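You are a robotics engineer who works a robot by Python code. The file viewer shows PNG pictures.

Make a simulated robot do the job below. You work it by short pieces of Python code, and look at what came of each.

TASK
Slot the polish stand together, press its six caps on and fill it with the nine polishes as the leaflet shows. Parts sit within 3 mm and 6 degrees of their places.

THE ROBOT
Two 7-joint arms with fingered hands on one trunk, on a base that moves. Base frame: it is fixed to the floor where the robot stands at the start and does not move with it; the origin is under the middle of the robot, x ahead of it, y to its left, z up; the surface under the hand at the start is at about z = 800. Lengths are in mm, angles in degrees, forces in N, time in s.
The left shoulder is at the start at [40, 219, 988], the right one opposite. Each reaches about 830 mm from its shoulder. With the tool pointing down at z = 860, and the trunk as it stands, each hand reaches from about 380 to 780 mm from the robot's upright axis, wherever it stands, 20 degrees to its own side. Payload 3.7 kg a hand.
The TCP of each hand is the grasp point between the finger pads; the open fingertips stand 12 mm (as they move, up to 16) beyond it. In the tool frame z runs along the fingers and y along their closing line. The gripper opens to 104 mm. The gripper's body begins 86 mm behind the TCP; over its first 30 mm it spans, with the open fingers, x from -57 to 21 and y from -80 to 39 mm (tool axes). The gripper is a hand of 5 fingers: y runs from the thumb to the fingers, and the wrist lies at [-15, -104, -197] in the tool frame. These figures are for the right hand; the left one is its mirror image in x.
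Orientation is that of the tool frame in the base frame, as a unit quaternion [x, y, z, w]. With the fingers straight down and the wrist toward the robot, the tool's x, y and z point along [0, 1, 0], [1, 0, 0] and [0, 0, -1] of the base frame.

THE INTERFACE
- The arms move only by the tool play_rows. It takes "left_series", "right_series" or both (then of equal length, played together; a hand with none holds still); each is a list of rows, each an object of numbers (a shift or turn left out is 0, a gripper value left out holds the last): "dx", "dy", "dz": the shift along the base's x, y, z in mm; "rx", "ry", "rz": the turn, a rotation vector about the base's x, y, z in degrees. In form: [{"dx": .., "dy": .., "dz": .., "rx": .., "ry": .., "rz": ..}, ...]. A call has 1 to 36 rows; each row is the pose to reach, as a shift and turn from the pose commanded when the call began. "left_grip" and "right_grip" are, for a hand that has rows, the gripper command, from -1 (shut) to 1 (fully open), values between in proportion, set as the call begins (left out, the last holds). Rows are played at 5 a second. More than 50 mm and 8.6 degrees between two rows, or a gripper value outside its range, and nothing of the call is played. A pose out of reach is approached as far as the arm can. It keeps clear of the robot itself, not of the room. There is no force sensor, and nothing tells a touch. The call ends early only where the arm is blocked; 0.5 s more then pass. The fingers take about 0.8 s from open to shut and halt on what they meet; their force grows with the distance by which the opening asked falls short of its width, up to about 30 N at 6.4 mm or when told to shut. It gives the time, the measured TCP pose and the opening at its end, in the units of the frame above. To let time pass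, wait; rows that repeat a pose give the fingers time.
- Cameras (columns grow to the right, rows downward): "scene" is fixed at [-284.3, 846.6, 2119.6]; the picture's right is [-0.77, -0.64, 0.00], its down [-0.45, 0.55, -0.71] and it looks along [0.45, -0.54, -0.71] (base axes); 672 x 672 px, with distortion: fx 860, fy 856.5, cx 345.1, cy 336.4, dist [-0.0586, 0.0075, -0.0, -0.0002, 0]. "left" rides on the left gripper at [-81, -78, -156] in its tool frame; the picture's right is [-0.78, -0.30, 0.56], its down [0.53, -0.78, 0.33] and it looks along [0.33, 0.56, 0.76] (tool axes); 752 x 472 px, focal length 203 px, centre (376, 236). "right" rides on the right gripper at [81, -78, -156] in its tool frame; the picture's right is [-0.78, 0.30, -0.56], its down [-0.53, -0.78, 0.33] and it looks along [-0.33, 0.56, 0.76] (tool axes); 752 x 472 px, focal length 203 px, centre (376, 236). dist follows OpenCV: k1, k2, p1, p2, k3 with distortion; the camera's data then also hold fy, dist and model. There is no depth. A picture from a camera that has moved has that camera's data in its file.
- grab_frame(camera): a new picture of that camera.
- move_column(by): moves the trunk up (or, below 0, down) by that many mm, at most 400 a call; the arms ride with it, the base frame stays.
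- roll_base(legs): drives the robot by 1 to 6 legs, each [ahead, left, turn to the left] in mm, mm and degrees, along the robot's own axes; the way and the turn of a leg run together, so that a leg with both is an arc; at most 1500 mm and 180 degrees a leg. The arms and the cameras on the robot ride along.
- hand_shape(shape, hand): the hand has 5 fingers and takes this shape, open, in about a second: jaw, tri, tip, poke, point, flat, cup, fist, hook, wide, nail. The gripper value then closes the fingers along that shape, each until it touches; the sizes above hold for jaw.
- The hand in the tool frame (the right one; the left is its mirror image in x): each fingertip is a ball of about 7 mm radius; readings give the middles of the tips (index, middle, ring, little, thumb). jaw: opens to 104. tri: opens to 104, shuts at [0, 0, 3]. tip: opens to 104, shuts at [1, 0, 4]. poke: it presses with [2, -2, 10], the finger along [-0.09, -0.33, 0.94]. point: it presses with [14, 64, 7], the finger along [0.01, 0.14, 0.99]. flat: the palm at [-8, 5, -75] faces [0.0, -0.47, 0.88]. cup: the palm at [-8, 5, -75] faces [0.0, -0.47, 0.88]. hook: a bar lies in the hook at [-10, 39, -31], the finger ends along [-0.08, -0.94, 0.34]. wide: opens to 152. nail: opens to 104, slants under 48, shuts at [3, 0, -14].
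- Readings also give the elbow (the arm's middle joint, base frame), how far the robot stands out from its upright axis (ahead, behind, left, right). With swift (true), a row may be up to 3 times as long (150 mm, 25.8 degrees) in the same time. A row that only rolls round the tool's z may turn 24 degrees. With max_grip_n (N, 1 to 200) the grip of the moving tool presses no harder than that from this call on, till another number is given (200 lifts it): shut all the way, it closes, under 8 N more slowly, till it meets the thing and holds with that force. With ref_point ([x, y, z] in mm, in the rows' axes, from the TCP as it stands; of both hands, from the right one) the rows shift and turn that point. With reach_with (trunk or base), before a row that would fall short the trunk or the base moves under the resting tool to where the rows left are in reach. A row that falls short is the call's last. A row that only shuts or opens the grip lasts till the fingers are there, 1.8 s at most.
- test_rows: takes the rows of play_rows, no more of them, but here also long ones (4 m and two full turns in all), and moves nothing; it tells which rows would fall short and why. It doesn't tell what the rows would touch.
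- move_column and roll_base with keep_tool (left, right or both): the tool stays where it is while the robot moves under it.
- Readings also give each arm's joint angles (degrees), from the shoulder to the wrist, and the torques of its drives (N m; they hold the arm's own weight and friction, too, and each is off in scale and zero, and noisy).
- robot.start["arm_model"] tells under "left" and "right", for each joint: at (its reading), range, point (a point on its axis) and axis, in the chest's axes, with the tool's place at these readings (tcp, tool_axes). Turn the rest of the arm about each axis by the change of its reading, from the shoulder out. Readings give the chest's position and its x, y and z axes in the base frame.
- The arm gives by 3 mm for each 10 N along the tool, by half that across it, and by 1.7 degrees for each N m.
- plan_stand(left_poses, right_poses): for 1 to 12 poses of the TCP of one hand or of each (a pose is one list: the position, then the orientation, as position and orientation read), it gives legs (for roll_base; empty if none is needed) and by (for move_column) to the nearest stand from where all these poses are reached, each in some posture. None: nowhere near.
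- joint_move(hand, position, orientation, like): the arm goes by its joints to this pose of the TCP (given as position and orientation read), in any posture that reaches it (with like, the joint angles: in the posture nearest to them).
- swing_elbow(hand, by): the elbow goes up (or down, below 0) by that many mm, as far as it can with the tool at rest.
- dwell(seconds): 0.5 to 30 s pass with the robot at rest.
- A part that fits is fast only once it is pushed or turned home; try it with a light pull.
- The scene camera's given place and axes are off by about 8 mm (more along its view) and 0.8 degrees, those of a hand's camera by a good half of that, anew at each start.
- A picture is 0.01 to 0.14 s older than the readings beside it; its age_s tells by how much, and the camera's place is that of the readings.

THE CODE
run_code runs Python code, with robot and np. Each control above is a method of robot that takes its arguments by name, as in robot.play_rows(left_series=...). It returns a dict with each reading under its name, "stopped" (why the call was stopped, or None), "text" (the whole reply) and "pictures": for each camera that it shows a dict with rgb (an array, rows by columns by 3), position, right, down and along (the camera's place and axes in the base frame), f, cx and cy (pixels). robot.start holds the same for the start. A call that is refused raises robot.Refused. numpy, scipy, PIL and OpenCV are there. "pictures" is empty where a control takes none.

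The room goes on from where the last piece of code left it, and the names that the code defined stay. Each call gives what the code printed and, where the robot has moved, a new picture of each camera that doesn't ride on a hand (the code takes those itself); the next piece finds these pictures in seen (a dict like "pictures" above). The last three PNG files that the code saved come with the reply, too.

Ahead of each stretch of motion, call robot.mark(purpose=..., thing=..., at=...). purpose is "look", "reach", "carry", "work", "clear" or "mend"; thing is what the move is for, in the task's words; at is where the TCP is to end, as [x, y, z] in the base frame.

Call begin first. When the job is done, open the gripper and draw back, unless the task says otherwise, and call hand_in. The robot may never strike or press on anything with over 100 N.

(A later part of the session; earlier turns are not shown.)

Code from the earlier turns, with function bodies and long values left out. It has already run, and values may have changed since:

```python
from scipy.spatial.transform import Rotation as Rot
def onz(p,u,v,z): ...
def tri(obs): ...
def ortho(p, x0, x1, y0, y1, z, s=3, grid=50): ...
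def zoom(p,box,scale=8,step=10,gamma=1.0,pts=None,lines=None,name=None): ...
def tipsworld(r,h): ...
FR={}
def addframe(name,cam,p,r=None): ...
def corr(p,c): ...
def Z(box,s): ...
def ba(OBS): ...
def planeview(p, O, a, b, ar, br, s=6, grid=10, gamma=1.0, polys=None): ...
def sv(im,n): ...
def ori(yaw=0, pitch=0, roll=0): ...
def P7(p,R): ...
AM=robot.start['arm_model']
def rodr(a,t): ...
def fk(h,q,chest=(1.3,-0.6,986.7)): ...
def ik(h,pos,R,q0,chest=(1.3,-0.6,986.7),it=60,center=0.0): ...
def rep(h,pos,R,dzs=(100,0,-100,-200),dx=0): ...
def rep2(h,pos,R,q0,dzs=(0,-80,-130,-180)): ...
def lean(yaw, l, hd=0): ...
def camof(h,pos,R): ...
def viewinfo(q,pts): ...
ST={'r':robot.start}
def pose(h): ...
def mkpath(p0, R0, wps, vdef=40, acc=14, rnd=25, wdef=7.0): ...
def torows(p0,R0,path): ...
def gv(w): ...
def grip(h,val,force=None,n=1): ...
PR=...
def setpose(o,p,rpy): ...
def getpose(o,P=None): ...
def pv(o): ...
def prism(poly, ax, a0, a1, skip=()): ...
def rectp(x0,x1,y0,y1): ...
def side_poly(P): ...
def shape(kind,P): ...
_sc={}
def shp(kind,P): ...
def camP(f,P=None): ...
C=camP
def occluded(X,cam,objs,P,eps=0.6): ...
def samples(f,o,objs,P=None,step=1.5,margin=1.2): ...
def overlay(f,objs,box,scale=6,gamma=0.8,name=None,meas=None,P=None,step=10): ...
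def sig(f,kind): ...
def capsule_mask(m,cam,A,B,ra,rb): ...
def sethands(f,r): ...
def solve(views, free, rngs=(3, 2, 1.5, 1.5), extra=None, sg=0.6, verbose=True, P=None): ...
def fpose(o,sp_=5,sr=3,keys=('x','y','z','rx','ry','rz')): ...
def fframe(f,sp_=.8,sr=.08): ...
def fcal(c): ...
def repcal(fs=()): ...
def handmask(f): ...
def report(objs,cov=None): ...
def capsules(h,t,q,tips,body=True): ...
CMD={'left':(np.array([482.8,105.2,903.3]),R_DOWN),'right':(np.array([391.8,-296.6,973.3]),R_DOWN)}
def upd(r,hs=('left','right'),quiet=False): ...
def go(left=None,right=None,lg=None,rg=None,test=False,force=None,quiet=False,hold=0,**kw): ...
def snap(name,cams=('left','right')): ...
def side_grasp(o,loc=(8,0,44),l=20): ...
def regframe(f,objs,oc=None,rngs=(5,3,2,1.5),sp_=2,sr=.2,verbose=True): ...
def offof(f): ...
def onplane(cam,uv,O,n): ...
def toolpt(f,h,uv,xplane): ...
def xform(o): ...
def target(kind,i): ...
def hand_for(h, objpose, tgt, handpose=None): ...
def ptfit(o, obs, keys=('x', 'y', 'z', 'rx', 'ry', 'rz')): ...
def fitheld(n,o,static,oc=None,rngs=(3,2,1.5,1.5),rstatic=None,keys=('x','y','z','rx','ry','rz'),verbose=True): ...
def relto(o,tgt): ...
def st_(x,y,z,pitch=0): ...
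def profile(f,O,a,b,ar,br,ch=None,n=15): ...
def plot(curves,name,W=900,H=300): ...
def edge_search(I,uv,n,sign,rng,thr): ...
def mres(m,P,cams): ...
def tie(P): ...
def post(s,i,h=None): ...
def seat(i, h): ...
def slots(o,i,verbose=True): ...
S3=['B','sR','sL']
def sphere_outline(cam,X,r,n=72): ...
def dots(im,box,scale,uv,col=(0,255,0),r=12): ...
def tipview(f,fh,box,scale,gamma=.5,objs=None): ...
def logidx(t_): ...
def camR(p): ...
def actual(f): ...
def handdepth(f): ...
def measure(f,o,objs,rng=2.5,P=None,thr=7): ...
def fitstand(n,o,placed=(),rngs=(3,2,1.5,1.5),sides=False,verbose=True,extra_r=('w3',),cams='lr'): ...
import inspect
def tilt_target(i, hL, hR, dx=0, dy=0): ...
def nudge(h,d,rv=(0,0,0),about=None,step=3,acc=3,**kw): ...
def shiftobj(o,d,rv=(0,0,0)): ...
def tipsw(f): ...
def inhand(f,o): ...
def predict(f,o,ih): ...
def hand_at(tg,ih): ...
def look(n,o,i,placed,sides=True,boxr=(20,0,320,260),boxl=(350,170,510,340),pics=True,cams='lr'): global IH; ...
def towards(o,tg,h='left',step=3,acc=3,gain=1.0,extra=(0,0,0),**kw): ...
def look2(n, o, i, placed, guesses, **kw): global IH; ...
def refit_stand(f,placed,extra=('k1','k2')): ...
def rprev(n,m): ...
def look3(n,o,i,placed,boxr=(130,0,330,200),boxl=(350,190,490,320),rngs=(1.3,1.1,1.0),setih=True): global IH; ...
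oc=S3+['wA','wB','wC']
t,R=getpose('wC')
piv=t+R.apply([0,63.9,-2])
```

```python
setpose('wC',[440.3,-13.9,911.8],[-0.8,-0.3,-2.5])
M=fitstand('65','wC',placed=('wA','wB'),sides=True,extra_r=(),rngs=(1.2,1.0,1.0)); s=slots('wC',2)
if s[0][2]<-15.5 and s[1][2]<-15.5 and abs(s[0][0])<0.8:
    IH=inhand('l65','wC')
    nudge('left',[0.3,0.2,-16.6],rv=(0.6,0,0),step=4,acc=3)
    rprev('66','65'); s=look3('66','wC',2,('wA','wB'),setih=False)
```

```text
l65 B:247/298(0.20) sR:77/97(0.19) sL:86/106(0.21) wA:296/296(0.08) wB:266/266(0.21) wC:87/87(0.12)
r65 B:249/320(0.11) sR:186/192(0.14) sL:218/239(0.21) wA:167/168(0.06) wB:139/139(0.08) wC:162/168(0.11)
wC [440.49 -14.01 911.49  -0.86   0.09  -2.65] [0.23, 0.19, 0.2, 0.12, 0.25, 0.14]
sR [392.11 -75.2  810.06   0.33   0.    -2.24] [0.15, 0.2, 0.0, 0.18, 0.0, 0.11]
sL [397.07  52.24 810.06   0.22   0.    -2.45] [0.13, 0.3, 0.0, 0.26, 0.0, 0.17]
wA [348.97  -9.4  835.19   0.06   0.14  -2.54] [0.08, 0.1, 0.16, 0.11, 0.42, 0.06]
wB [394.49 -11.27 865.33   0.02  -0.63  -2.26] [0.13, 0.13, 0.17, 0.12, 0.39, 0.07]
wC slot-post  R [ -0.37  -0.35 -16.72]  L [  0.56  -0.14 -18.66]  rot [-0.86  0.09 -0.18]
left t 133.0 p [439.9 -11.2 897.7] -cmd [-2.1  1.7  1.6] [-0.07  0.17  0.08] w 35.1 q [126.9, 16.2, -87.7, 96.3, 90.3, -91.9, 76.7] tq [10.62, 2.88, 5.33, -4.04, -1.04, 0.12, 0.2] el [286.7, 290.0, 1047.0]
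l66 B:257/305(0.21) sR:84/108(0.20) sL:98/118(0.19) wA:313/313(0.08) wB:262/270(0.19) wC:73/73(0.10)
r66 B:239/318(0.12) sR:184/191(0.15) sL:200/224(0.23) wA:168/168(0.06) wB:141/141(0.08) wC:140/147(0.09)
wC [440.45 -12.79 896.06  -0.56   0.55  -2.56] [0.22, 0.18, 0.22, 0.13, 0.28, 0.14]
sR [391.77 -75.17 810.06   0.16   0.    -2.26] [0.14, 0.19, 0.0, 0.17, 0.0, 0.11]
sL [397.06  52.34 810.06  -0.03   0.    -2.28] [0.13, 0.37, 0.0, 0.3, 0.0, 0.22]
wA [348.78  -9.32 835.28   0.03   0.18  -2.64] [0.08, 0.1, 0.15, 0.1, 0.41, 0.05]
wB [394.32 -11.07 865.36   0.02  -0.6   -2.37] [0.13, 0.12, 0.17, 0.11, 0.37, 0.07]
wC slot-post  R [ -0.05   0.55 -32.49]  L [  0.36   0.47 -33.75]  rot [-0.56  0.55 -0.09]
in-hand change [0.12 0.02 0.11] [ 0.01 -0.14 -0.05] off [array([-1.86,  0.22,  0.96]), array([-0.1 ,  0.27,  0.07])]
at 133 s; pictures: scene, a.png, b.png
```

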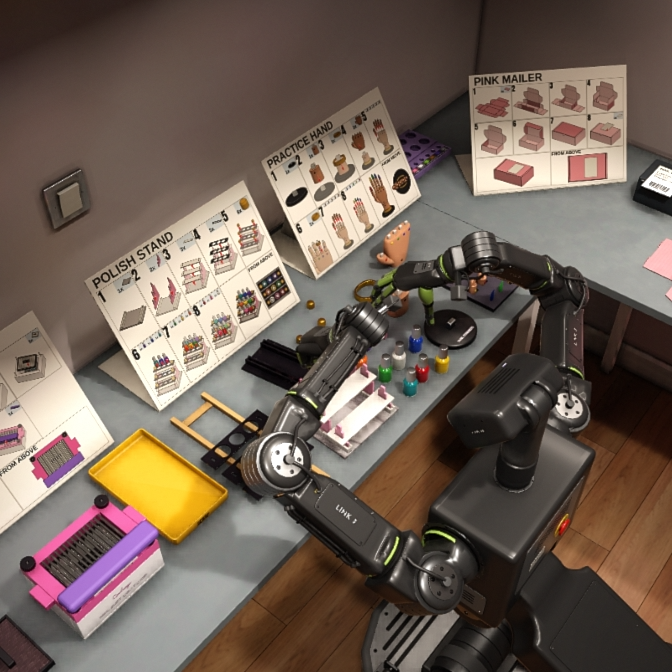

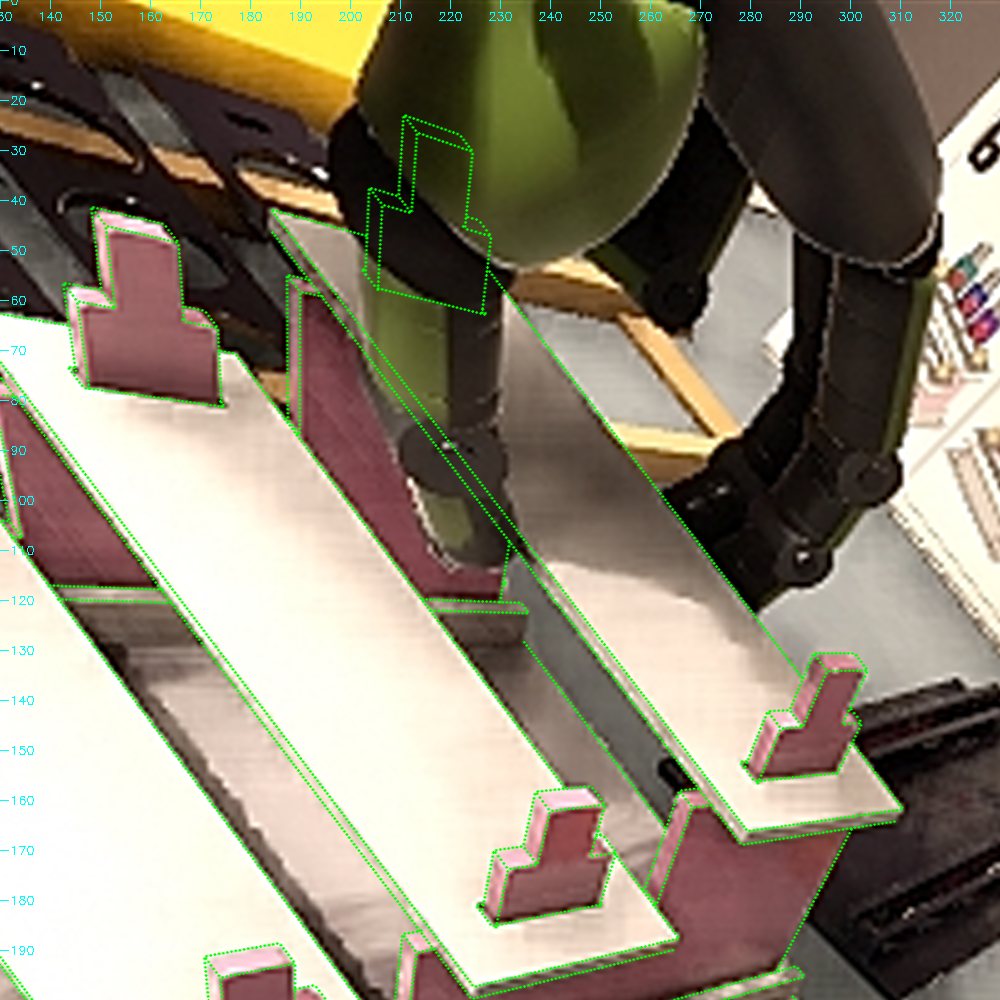

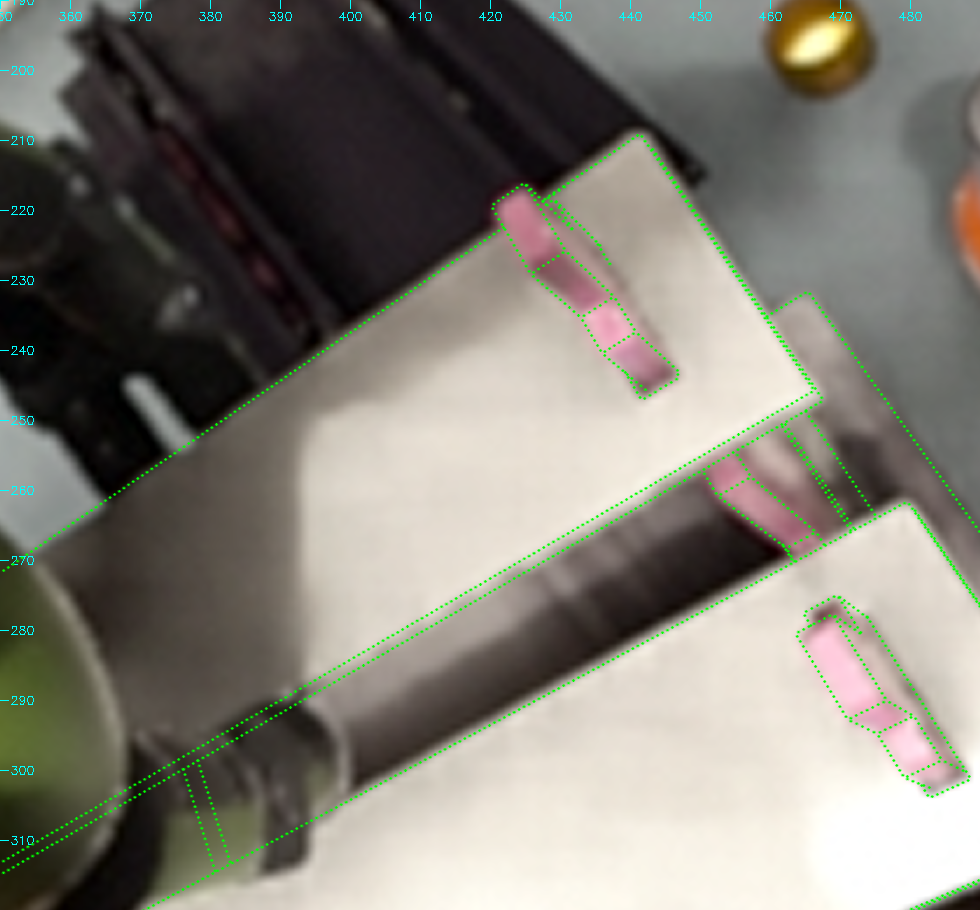

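```python
print(AM['left']['range'],AM['right']['range'])
q0=ST['r']['left_joint angles']
def best_ik(h,pos,R,dz=-130,n=40,seed=0):
    rg=np.array(AM[h]['range']); rs=np.random.RandomState(seed); out=[]
    for k in range(n):
        q,err,mg,el=ik(h,pos,R,rg[:,0]+rs.rand(7)*(rg[:,1]-rg[:,0]),(1.3,-0.6,986.7+dz),center=0.3,it=80)
        if err<1: out.append((round(float(mg)),q.round(0).astype(int).tolist(),el.round(0).astype(int).tolist()))
    out.sort(reverse=True); res=[]
    for o in out:
        if all(np.abs(np.array(o[1])-r[1]).max()>40 for r in res): res.append(o)
    return res[:3]
for yaw,dy in((90,46.5),(-90,46.5)):
    for p in[(508,171+dy,819),(453,171+dy,819),(400,171+dy,819),(349,-9+dy,857),(395,-11+dy,887),(440,-13+dy,917)]:
        print(yaw,p,rep2('left',p,ori(yaw),q0,dzs=(-50,-130,-200)))
print(best_ik('left',(453,217,819),ori(90))); print(best_ik('left',(349,37,857),ori(90)))
```

```text
[[-66.0, 170.0], [-23.0, 147.0], [-147.0, 147.0], [2.0, 144.0], [-164.0, 164.0], [-115.0, 115.0], [-172.0, 172.0]] [[-66.0, 170.0], [-23.0, 147.0], [-147.0, 147.0], [2.0, 144.0], [-164.0, 164.0], [-115.0, 115.0], [-172.0, 172.0]]
90 (508, 217.5, 819)  -50: e   0 m 12 el[300, 321, 1089] | -130: e   0 m  8 el[276, 307, 1052] | -200: e   0 m  4 el[258, 288, 1009]
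90 (453, 217.5, 819)  -50: e   0 m 14 el[278, 340, 1111] | -130: e   0 m  9 el[247, 329, 1072] | -200: e   0 m  5 el[223, 313, 1029]
90 (400, 217.5, 819)  -50: e   0 m 15 el[256, 351, 1130] | -130: e   0 m 10 el[220, 345, 1088] | -200: e   0 m  5 el[192, 333, 1042]
90 (349, 37.5, 857)  -50: e   0 m 10 el[232, 175, 1186] | -130: e   0 m  9 el[205, 187, 1127] | -200: e   0 m  0 el[180, 183, 1070]
90 (395, 35.5, 887)  -50: e   0 m 12 el[248, 177, 1174] | -130: e   0 m  3 el[220, 175, 1116] | -200: e   0 m  0 el[170, 135, 1065]
90 (440, 33.5, 917)  -50: e   0 m  6 el[260, 168, 1160] | -130: e   0 m  0 el[224, 143, 1105] | -200: e  32 m  0 el[177, 86, 1041]
-90 (508, 217.5, 819)  -50: e   0 m 29 el[267, 442, 937] | -130: e   0 m 22 el[274, 429, 903] | -200: e   0 m 16 el[279, 408, 878]
-90 (453, 217.5, 819)  -50: e   0 m 32 el[231, 474, 933] | -130: e   0 m 25 el[241, 463, 894] | -200: e   0 m 19 el[248, 446, 866]
-90 (400, 217.5, 819)  -50: e   0 m 35 el[195, 497, 933] | -130: e   0 m 27 el[209, 487, 887] | -200: e   0 m 20 el[221, 472, 856]
-90 (349, 37.5, 857)  -50: e   0 m 27 el[294, 410, 958] | -130: e   0 m 35 el[299, 393, 917] | -200: e   0 m 28 el[299, 374, 887]
-90 (395, 35.5, 887)  -50: e   0 m 38 el[307, 389, 969] | -130: e   0 m 31 el[309, 371, 934] | -200: e   0 m 24 el[304, 349, 908]
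-90 (440, 33.5, 917)  -50: e   0 m 33 el[319, 364, 986] | -130: e   0 m 26 el[316, 342, 956] | -200: e   0 m 19 el[307, 314, 932]
[(9, [138, 23, -127, 95, -70, 106, -39], [249, 330, 1070]), (9, [138, 23, -128, 95, 111, -106, 141], [247, 328, 1072])]
[(7, [148, -1, -117, 91, -43, 108, -22], [217, 194, 1120])]
at 133 s; pictures: none, as the robot has not moved
```

```python
zoom(FR['l58'],(200,230,420,470),4,name='a.png',gamma=.8)
zoom(FR['r55'],(130,0,290,80),7,name='b.png')
zoom(seen['scene'],(70,380,280,560),5,name='c.png')
p0,R0=CMD['left']
W=[(p0+[0,0,30],R0,15),(p0+[0,5,75],R0,35),([420,130,965],ori(50),45),([401,215,900],ori(89.6),40),([401,217,835],ori(89.6),16)]
go(left=W,test=True)
print(robot.plan_stand(left_poses=[list(p)+list(ori(y).as_quat()) for p,y in[((508,217,819),90),((400,217,819),90),((349,37,857),87.5),((395,35,930),87.5),((440,33,950),87.5)]]))
```

```text
22 rows: every row is in reach
left fingertips at the last pose, as now bent (base frame): [[409.0, 242.0, 831.0], [391.0, 242.0, 831.0], [374.0, 214.0, 900.0], [363.0, 212.0, 905.0], [400.0, 191.0, 832.0]]
{'stopped': None, 'text': 'legs: []\nby: 200.0', 'legs': [], 'by': 200.0, 'pictures': {}}
at 133 s; pictures: scene, a.png, b.png, c.png
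```

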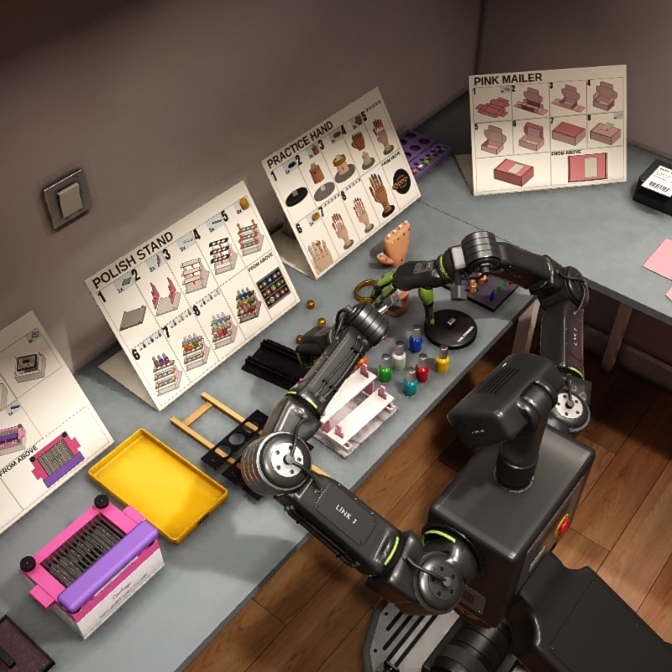

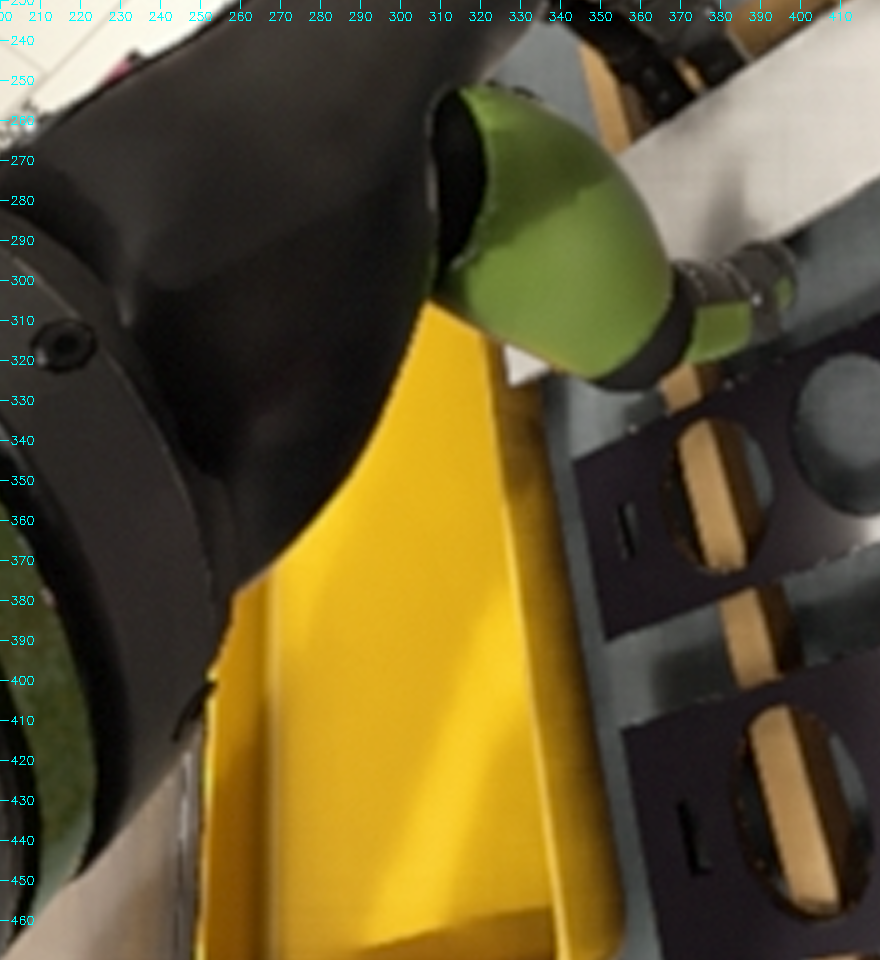

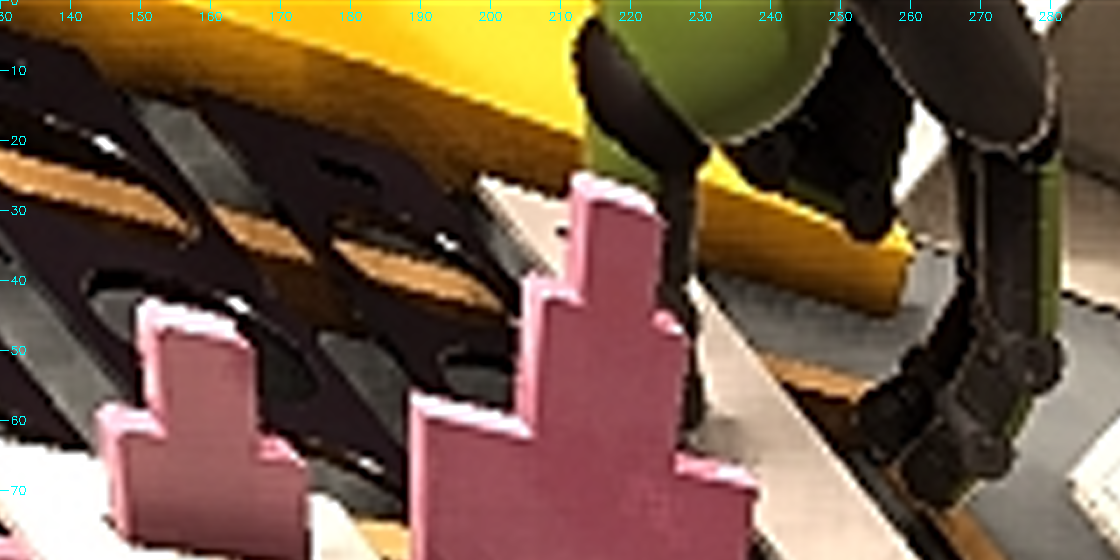

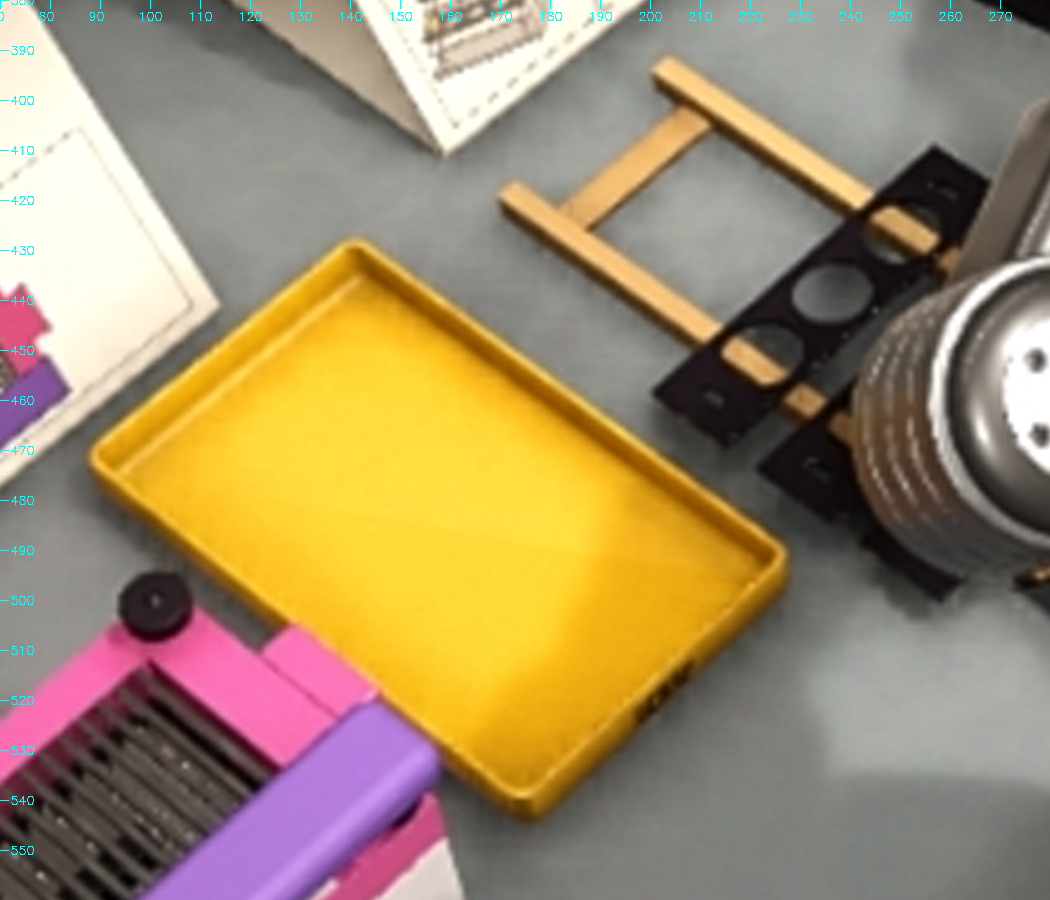

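```python
print([onz(C('l58'),u,v,801.5).round(1) for u,v in[(336,340),(347,400),(356,455)]])
for z in(815,820,825,830): print(z,[onz(C('l58'),u,v,z).round(1) for u,v in[(323.5,330),(331,400),(340,465)]])
print(onz(C('r55'),257.5,45,801.5))
for dz in(-130,-80,-30,20,70):
    q=np.array([138,23,-128,95,111,-106,141.]); out=[]
    for p,y in[((508,217,819),90),((400,217,819),90),((400,130,920),90),((349,37,857),87.5),((395,35,887),87.5),((395,35,925),87.5),((440,33,917),87.5),((440,33,950),87.5)]:
        q1,err,mg,el=ik('left',p,ori(y),q,(1.3,-0.6,986.7+dz),center=0.3,it=120); out.append('e%.0f m%.0f'%(err,mg))
    print(dz,out)
```

```text
[array([540.3, 270.9, 801.5]), array([483.4, 269.8, 801.5]), array([443.7, 270.3, 801.5])]
815 [array([553. , 274.5, 815. ]), array([488.1, 277.6, 815. ]), array([443.1, 277.3, 815. ])]
820 [array([551.2, 269.5, 820. ]), array([488. , 272.4, 820. ]), array([444.3, 272.1, 820. ])]
825 [array([549.4, 264.4, 825. ]), array([488. , 267.2, 825. ]), array([445.5, 267. , 825. ])]
830 [array([547.5, 259.3, 830. ]), array([488. , 262.1, 830. ]), array([446.7, 261.8, 830. ])]
[665.7367963  273.29920992 801.5       ]
-130 ['e0 m8', 'e0 m10', 'e0 m2', 'e0 m10', 'e0 m4', 'e0 m0', 'e0 m0', 'e0 m0']
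-80 ['e0 m11', 'e0 m14', 'e0 m8', 'e0 m14', 'e0 m10', 'e0 m5', 'e0 m4', 'e0 m0']
-30 ['e0 m13', 'e0 m13', 'e0 m13', 'e0 m9', 'e0 m15', 'e0 m11', 'e0 m9', 'e0 m6']
20 ['e0 m15', 'e0 m7', 'e0 m15', 'e0 m5', 'e0 m11', 'e0 m15', 'e0 m13', 'e0 m10']
70 ['e0 m15', 'e0 m3', 'e0 m10', 'e0 m1', 'e0 m7', 'e0 m10', 'e0 m15', 'e0 m14']
at 133 s; pictures: none, as the robot has not moved
```

```python
robot.mark(purpose='clear',thing='top white shelf',at=[441,-12,987])
grip('left',gv(71),force=200,n=1)
pl0=pose('left')[0].copy(); pr0=pose('right')[0].copy(); c0=np.array(ST['r']['chest position'])
r=robot.move_column(by=90,keep_tool='right'); ST['r']=r
print(r['text'])
print(pose('left')[0]-pl0,pose('right')[0]-pr0,np.array(r['chest position'])-c0)
```

```text
left t 134.5 p [439.8 -11.1 897.9] -cmd [-2.2  1.8  1.8] [-0.07  0.17  0.08] w 70.9 q [126.9, 16.2, -87.7, 96.3, 90.4, -91.9, 76.7] tq [11.07, 2.17, 5.51, -4.4, -1.0, 0.12, 0.25] el [286.7, 290.0, 1047.0]
  tips [[-8.5, 41.7, 4.3], [9.3, 42.8, 3.4], [24.7, -8.3, -56.1], [35.6, -8.3, -62.4], [-0.6, -44.3, 3.1]]
time_s: 136.5
left_position: [440.9, -13.7, 986.1]
left_orientation: [0.725, 0.689, 0.01, -0.013]
left_width: 70.9
left_shape: tri
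left_fingertips: [[-8.5, 41.7, 4.3], [9.3, 42.8, 3.4], [25.5, -7.8, -55.1], [35.6, -8.3, -62.4], [-0.6, -44.3, 3.1]]
left_joint angles: [127.3, 16.1, -88.0, 95.9, 90.8, -91.8, 76.6]
left_joint torques: [11.38, 2.0, 5.33, -4.94, -1.06, 0.17, 0.28]
left_elbow: [283.2, 290.6, 1137.1]
right_position: [410.8, -223.1, 914.6]
right_orientation: [0.542, 0.836, 0.073, 0.046]
right_width: 103.9
right_shape: jaw
right_fingertips: [[5.9, 57.8, 3.0], [-10.6, 59.3, 3.0], [-27.4, 58.9, 0.0], [-42.9, 56.8, -18.8], [0.9, -59.1, 1.7]]
right_joint angles: [92.4, 72.1, -58.6, 129.2, -94.4, 76.6, -144.6]
right_joint torques: [8.39, -1.4, 6.26, -2.97, -0.37, -0.71, 0.07]
right_elbow: [154.6, -514.8, 962.7]
trunk travel left (down, up): [-185.0, 286.0]
robot x, y, heading: [4.2, -1.8, -0.1]
stands out: [513.0, 441.0, 342.0, 589.0]
chest position: [0.9, -1.7, 945.3]
chest axes: [[1.0, 0.0, -0.0007], [0.0, 1.0, 0.0015], [0.0007, -0.0015, 1.0]]
[ 1.1 -2.6 88.2] [1.4 0.3 0.4] [-0.3  0.5 88.3]
at 136 s; pictures: scene
```

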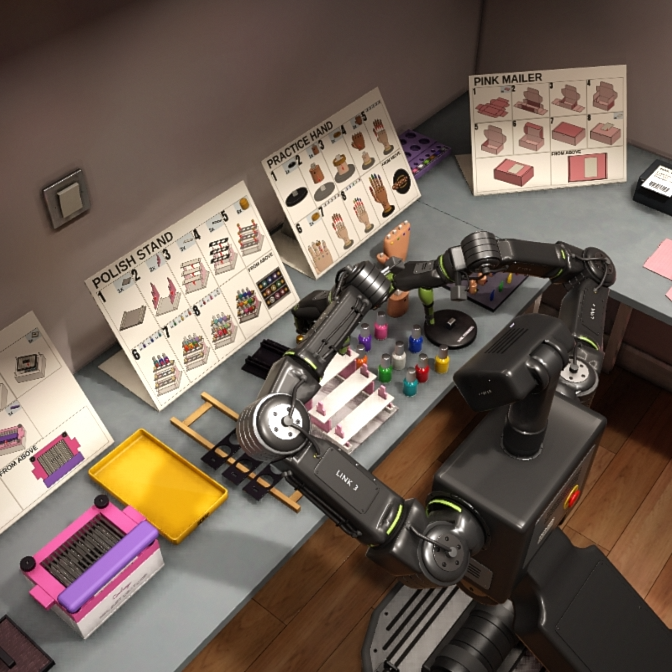

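```python
CMD['left']=(CMD['left'][0]+[0,0,89.0],CMD['left'][1])
tk,Rk=getpose('k1'); yawk=pv('k1')[5]; print(pv('k1'))
c=tk+Rk.apply([0.0,46.8,0]); Rg=ori(90+yawk)
robot.mark(purpose='reach',thing='front black rail',at=[c[0],c[1],819])
W=[([425,110,975],ori(45),45),([c[0],c[1]-4,905],Rg,40),([c[0],c[1],834],Rg,18)]
go(left=W,test=True); go(left=W)
snap('67'); rprev('67','66')
setpose('wC',seat(2,0)[0],[0,0,-2.5])
PL=('wA','wB','wC'); refit_stand('r67',PL,extra=())
overlay('r67',S3+list(PL),(20,0,330,260),3.2,name='a.png'); overlay('l67',['k1','k2','k3'],(200,100,600,472),2.6,name='b.png')
```

```text
[400.39639765 171.67214588 817.50128768   0.           0.          -0.41600862]
19 rows: every row is in reach
left fingertips at the last pose, as now bent (base frame): [[408.0, 262.0, 832.0], [390.0, 263.0, 832.0], [374.0, 212.0, 891.0], [363.0, 212.0, 898.0], [399.0, 176.0, 833.0]]
left t 140.8 p [396.1 219.  837.2] -cmd [-4.6  0.5  3.2] [ 0.11 -0.   -0.27] w 70.9 q [137.1, 26.9, -130.0, 114.0, 109.4, -98.0, 155.8] tq [10.2, -1.01, 3.83, -4.57, -0.7, -0.59, 0.26] el [249.5, 347.9, 1149.2]
r67 B:252/315(0.11) sR:183/189(0.17) sL:262/278(0.22) wA:168/168(0.07) wB:139/140(0.10) wC:231/232(0.09)
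B [394.68 -11.35 808.61   0.     0.    -2.55] [0.46, 0.44, 0.0, 0.0, 0.0, 0.16]
sR [391.73 -75.19 810.06   0.2    0.    -2.41] [0.44, 0.47, 0.0, 0.21, 0.0, 0.18]
sL [397.12  52.69 810.06   0.36   0.    -2.29] [0.45, 0.52, 0.0, 0.28, 0.0, 0.23]
wA [348.69  -9.31 835.43   0.11   0.09  -2.66] [0.47, 0.61, 0.71, 0.24, 0.47, 0.17]
wB [394.46 -11.23 865.38   0.12  -0.07  -2.44] [0.56, 0.63, 0.66, 0.23, 0.51, 0.21]
wC [439.99 -13.36 895.48   0.04   0.1   -2.37] [0.59, 0.63, 0.55, 0.2, 0.28, 0.22]
at 141 s; pictures: scene, a.png, b.png
```

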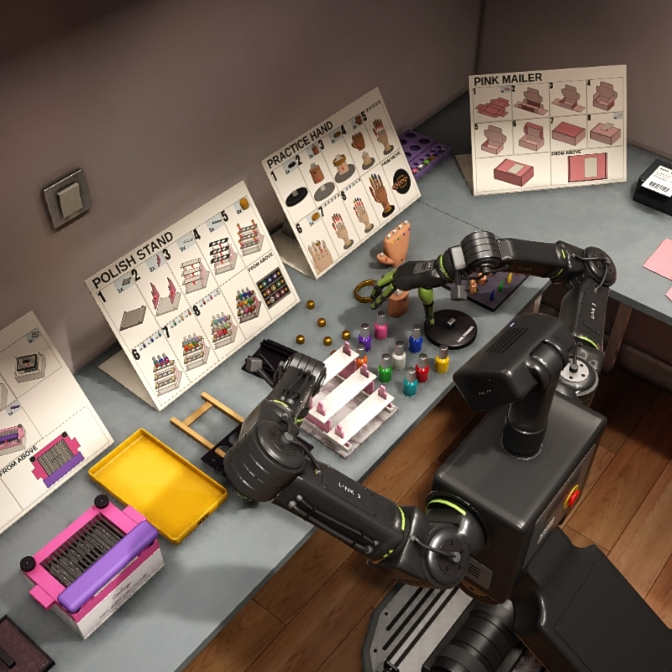

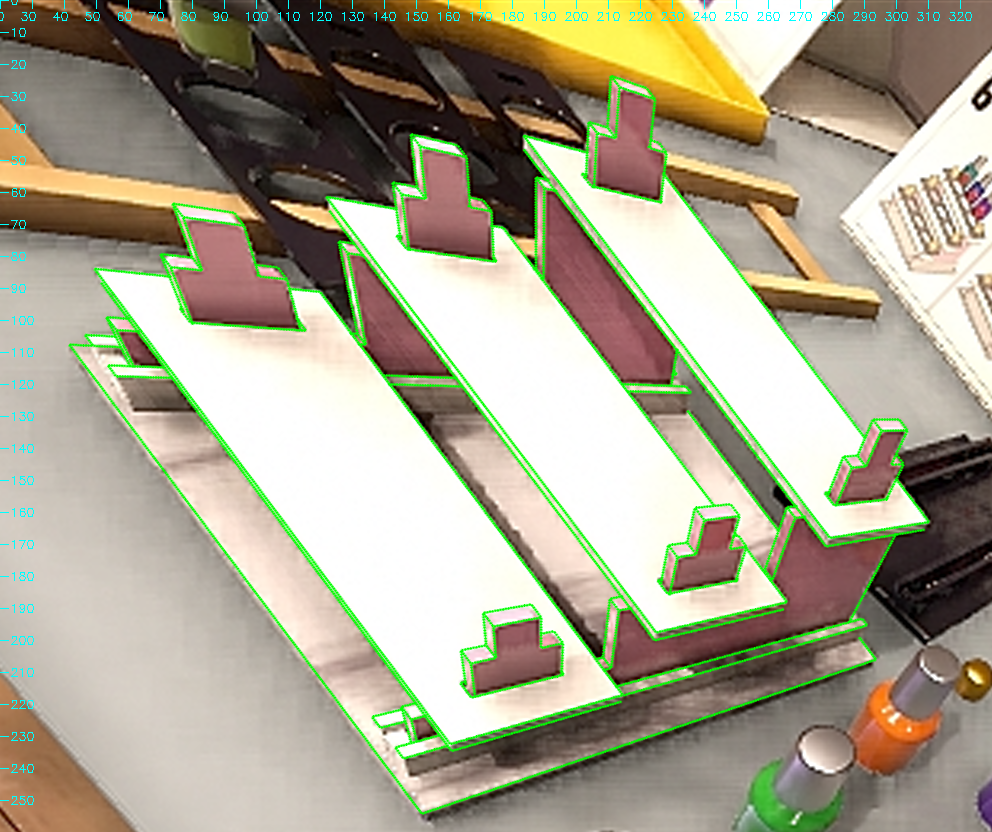

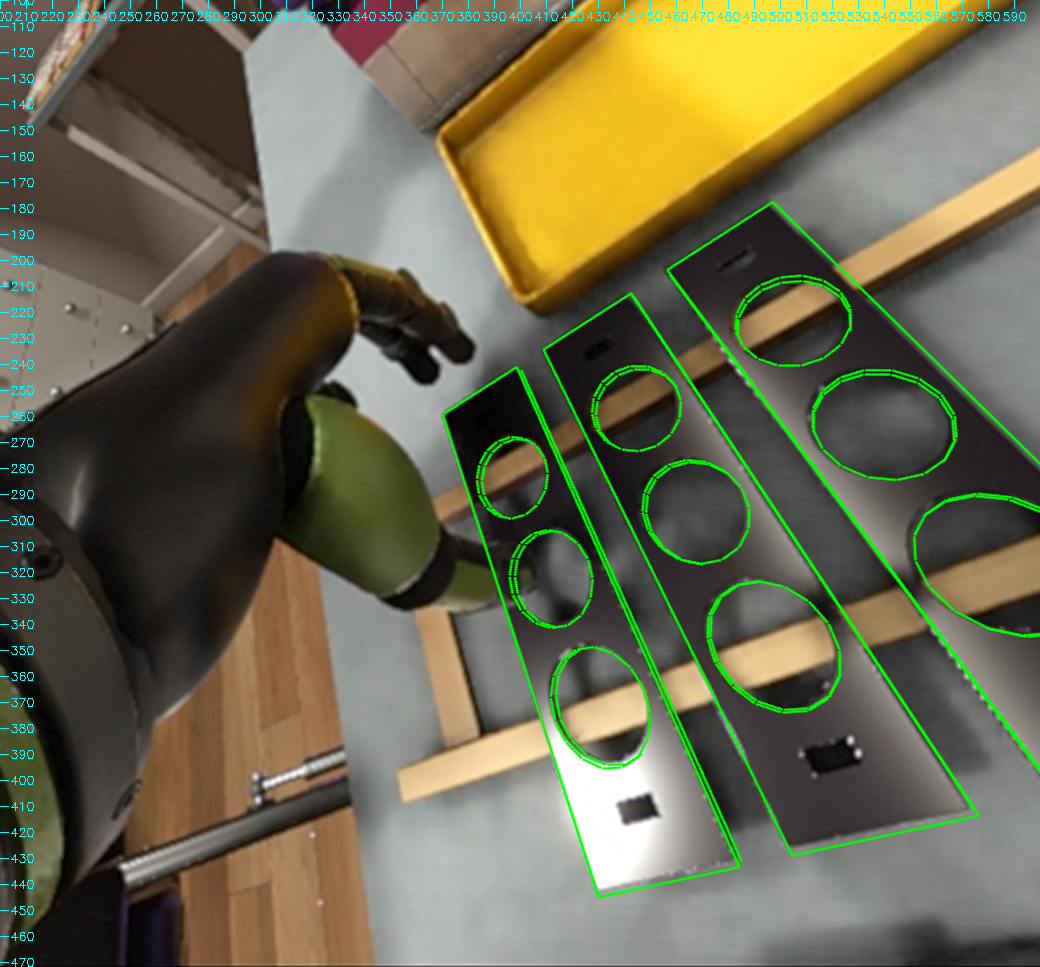

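```python
CMD['left']=(CMD['left'][0]+[-3.3,0,2.3],CMD['left'][1]); FR['l67']['cmd']=dict(CMD)
import re
names=set(re.findall(r'([a-zA-Z_]\w*)\(',inspect.getsource(samples)))
```

```text
at 141 s; pictures: none, as the robot has not moved
```

```python
_shape0=shape
PR['ksl']=11.0
def shape(kind,P):
    E,Bx=_shape0(kind,P)
    if kind=='k':
        E=list(E)
        for sg in(-1,1): E+=prism(rectp(-5.5,5.5,sg*P['gs']/2-2.5,sg*P['gs']/2+2.5)[::-1],2,-P['wt'],0,('side','lo'))
        E=np.array(E)
    return E,Bx
_sc.clear()
f='l67'; K=['k1','k2','k3']
M,cov=regframe(f,K,rngs=(4,3,2,1.5))
fr=fframe(f,1.5,.15)
for k in K: fr.update(fpose(k,.5,.3,keys=('x','y','rz')))
M,cov=solve({f:(K,K)},fr,rngs=(1.5,1.5)); report(K,cov)
print(offof(f),actual(f)[0]); t,R=getpose('k1'); print(R.inv().apply(tipsw(f)-t).round(1))
sv(tipview(f,f,(330,190,560,460),4,objs=K,gamma=.6),'a.png')
t,R=getpose('k2')
sv(planeview(C(f),t,R.apply([1,0,0]),R.apply([0,1,0]),(-80,30),(-85,-15),s=9,gamma=.7,grid=5),'b.png')
```

```text
l67 k1:246/471(0.29) k2:300/603(0.30) k3:413/755(0.15)
l67 k1:251/474(0.17) k2:300/604(0.26) k3:411/754(0.14)
k1 [400.69 171.76 817.5    0.     0.    -0.28] [0.29, 0.31, 0.0, 0.0, 0.0, 0.13]
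k2 [453.25 171.3  817.48   0.     0.    -0.34] [0.29, 0.29, 0.0, 0.0, 0.0, 0.12]
k3 [508.05 170.96 817.47   0.     0.    -0.42] [0.29, 0.3, 0.0, 0.0, 0.0, 0.12]
(array([ 0.61131281, -0.5765953 ,  1.65704561]), array([ 0.10112004,  0.06840263, -0.21847621])) [398.04750917 217.89431698 837.95704561]
[[  5.9  87.8  16.2]
 [-11.9  89.   17.1]
 [-28.4  38.4  75.6]
 [-38.4  37.9  82.9]
 [ -2.5   1.8  17.3]]
at 141 s; pictures: a.png, b.png
```

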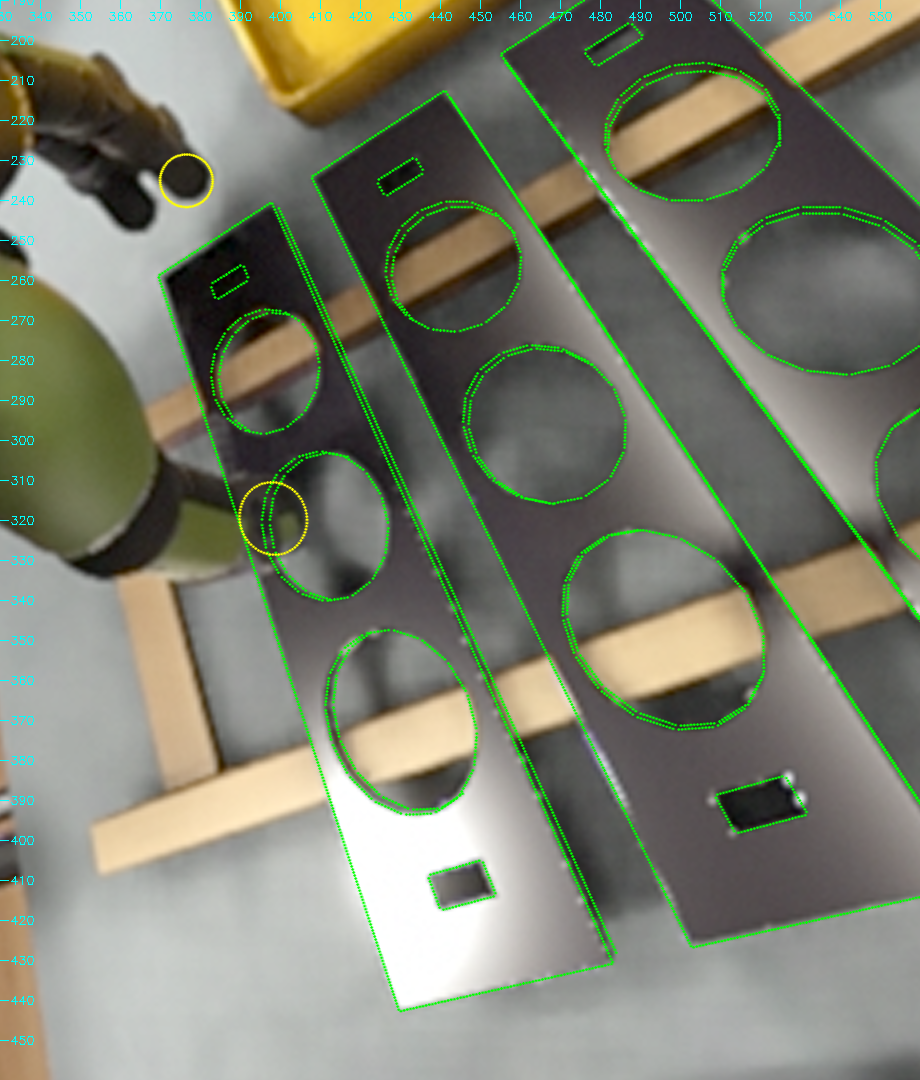

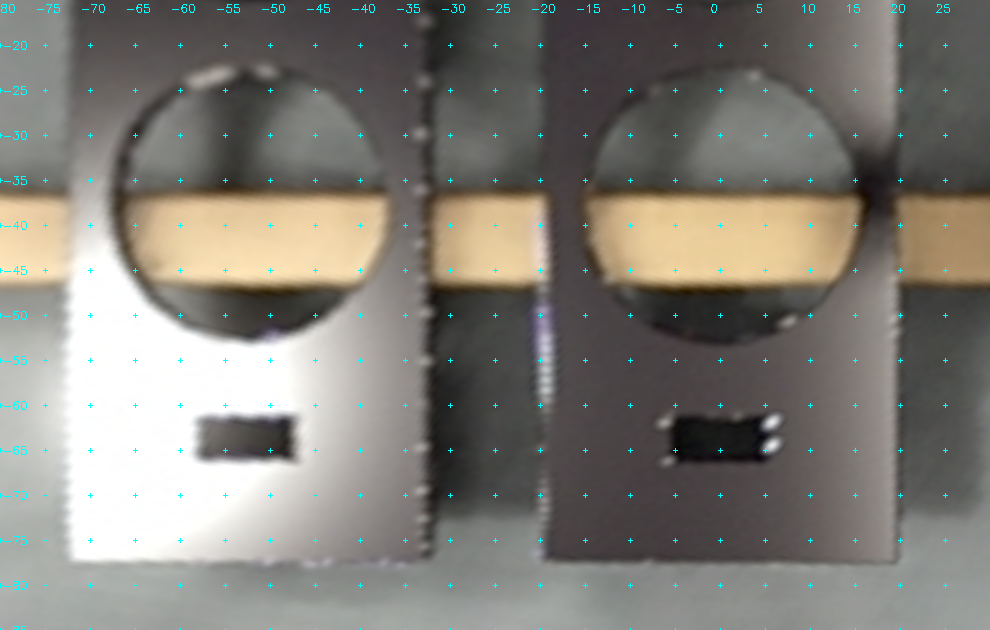

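```python
p,R=CMD['left']; R2=Rot.from_euler('z',0.3,degrees=True)*R
go(left=[(p+[2.7,1.2,-8],R2,6),(p+[2.7,1.2,-18.6],R2,4)],acc=4)
snap('68'); f='l68'
M,cov=regframe(f,K,rngs=(3,2,1.5))
print(offof(f),actual(f)[0]-getpose('k1')[0]); t,R=getpose('k1'); print(R.inv().apply(tipsw(f)-t).round(1))
sv(tipview(f,f,(330,190,560,460),4,objs=K,gamma=.6),'a.png')
```

```text
left t 142.1 p [402.9 220.4 818.7] -cmd [2.8 0.7 1. ] [ 0.23 -0.    0.  ] w 70.9 q [134.6, 26.4, -131.0, 113.7, 107.7, -96.4, 157.2] tq [10.06, -1.3, 4.15, -3.22, -0.63, -0.66, 0.29] el [255.6, 347.4, 1143.3]
l68 k1:205/460(0.23) k2:350/666(0.21) k3:426/852(0.12)
(array([ 3.03289901, -0.27707458,  1.4088532 ]), array([ 0.18174705,  0.12691217, -0.01458651])) [ 2.47846168 47.63520775  1.60756552]
[[ 10.6  89.4  -2.6]
 [ -7.2  90.4  -1.6]
 [-23.1  39.6  56.7]
 [-33.2  39.1  64.1]
 [  3.    3.4  -1.6]]
at 142 s; pictures: scene, a.png
```

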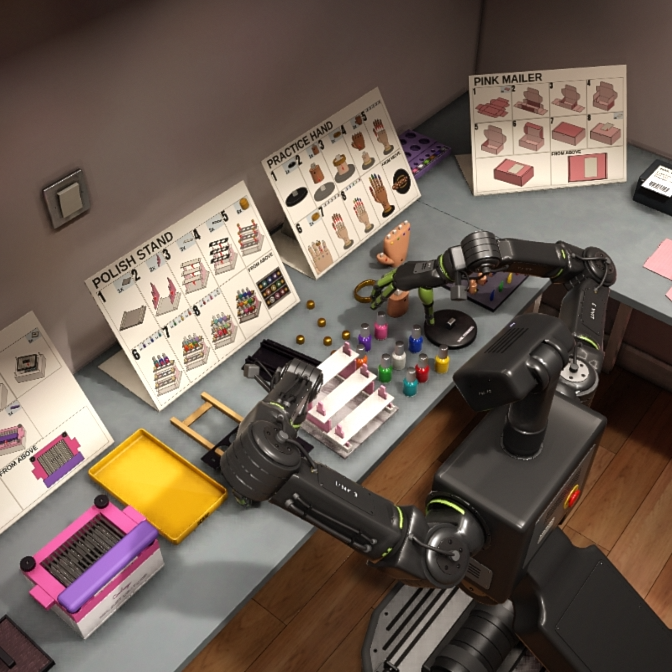

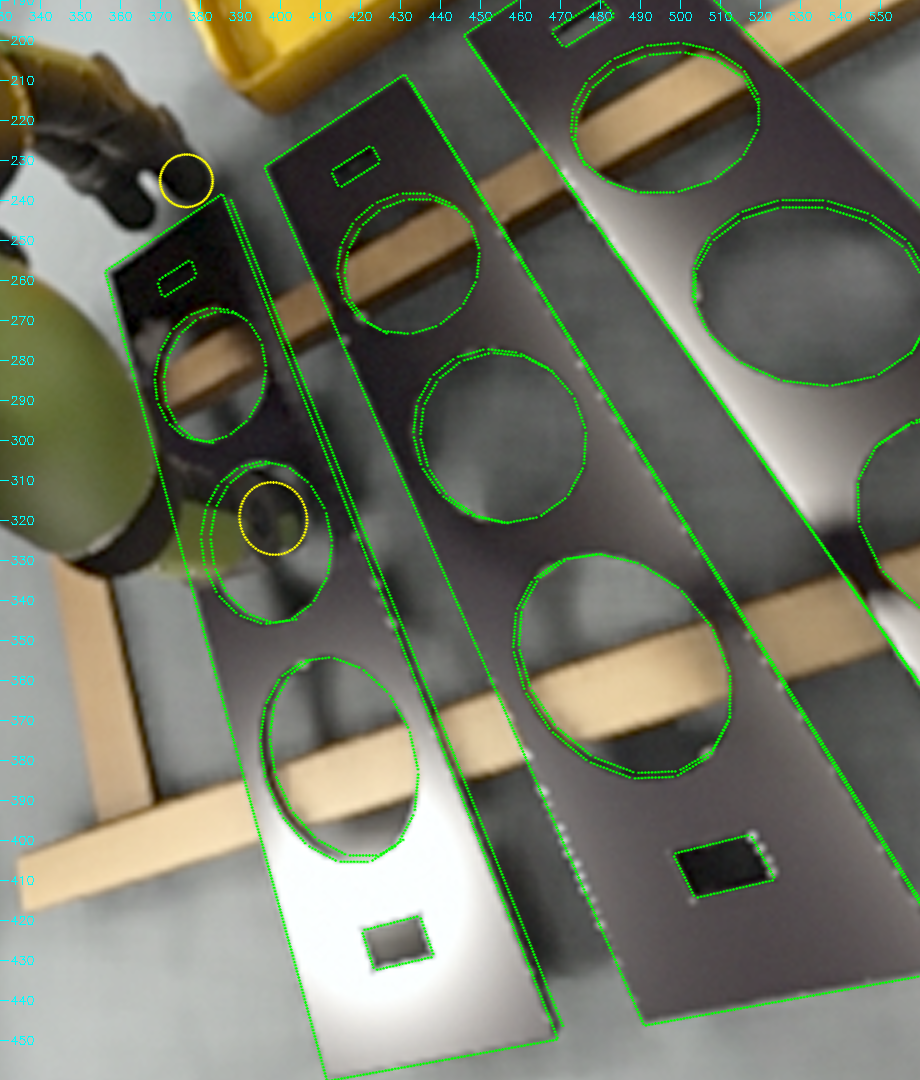

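```python
p,R=CMD['left']
go(left=[(p+[-3.2,-0.3,-0.1],R,4)],lg=-1,force=7,hold=5,acc=4)
snap('69'); f='l69'
setpose('kA',getpose('k1')[0],pv('k1')[3:]); K=['kA','k2','k3']
fr=fframe(f,1.5,.15); fr.update(fpose('kA',2,2))
M,cov=solve({f:(K,K)},fr,rngs=(3,2,1.5)); report(['kA'],cov)
print(offof(f),actual(f)[0]-getpose('kA')[0]); t,R=getpose('kA'); print(R.inv().apply(tipsw(f)-t).round(1))
sv(tipview(f,f,(330,190,560,470),4,objs=K,gamma=.6),'a.png')
```

```text
left t 143.8 p [398.5 220.5 818.2] -cmd [1.6 1.1 0.6] [ 0.23 -0.    0.  ] w 57.0 q [134.8, 26.6, -131.0, 114.4, 107.7, -96.4, 157.6] tq [10.64, -1.17, 3.96, -3.58, -0.55, -0.73, 0.23] el [255.2, 347.0, 1140.9]
l69 kA:161/470(0.20) k2:389/677(0.24) k3:470/869(0.16)
kA [399.51 172.14 817.97  -1.12   1.02  -0.01] [0.23, 0.16, 0.45, 0.5, 0.57, 0.33]
(array([3.22941127, 0.52028656, 0.77158776]), array([ 0.04551711,  0.1257095 , -0.03467477])) [ 0.65208637 47.74888337  0.40444004]
[[  9.7  82.7  -1.5]
 [ -8.   83.2  -2.5]
 [-24.8  39.2  63.2]
 [-36.4  39.9  69.8]
 [  0.2   8.3  -2.4]]
at 144 s; pictures: scene, a.png
```

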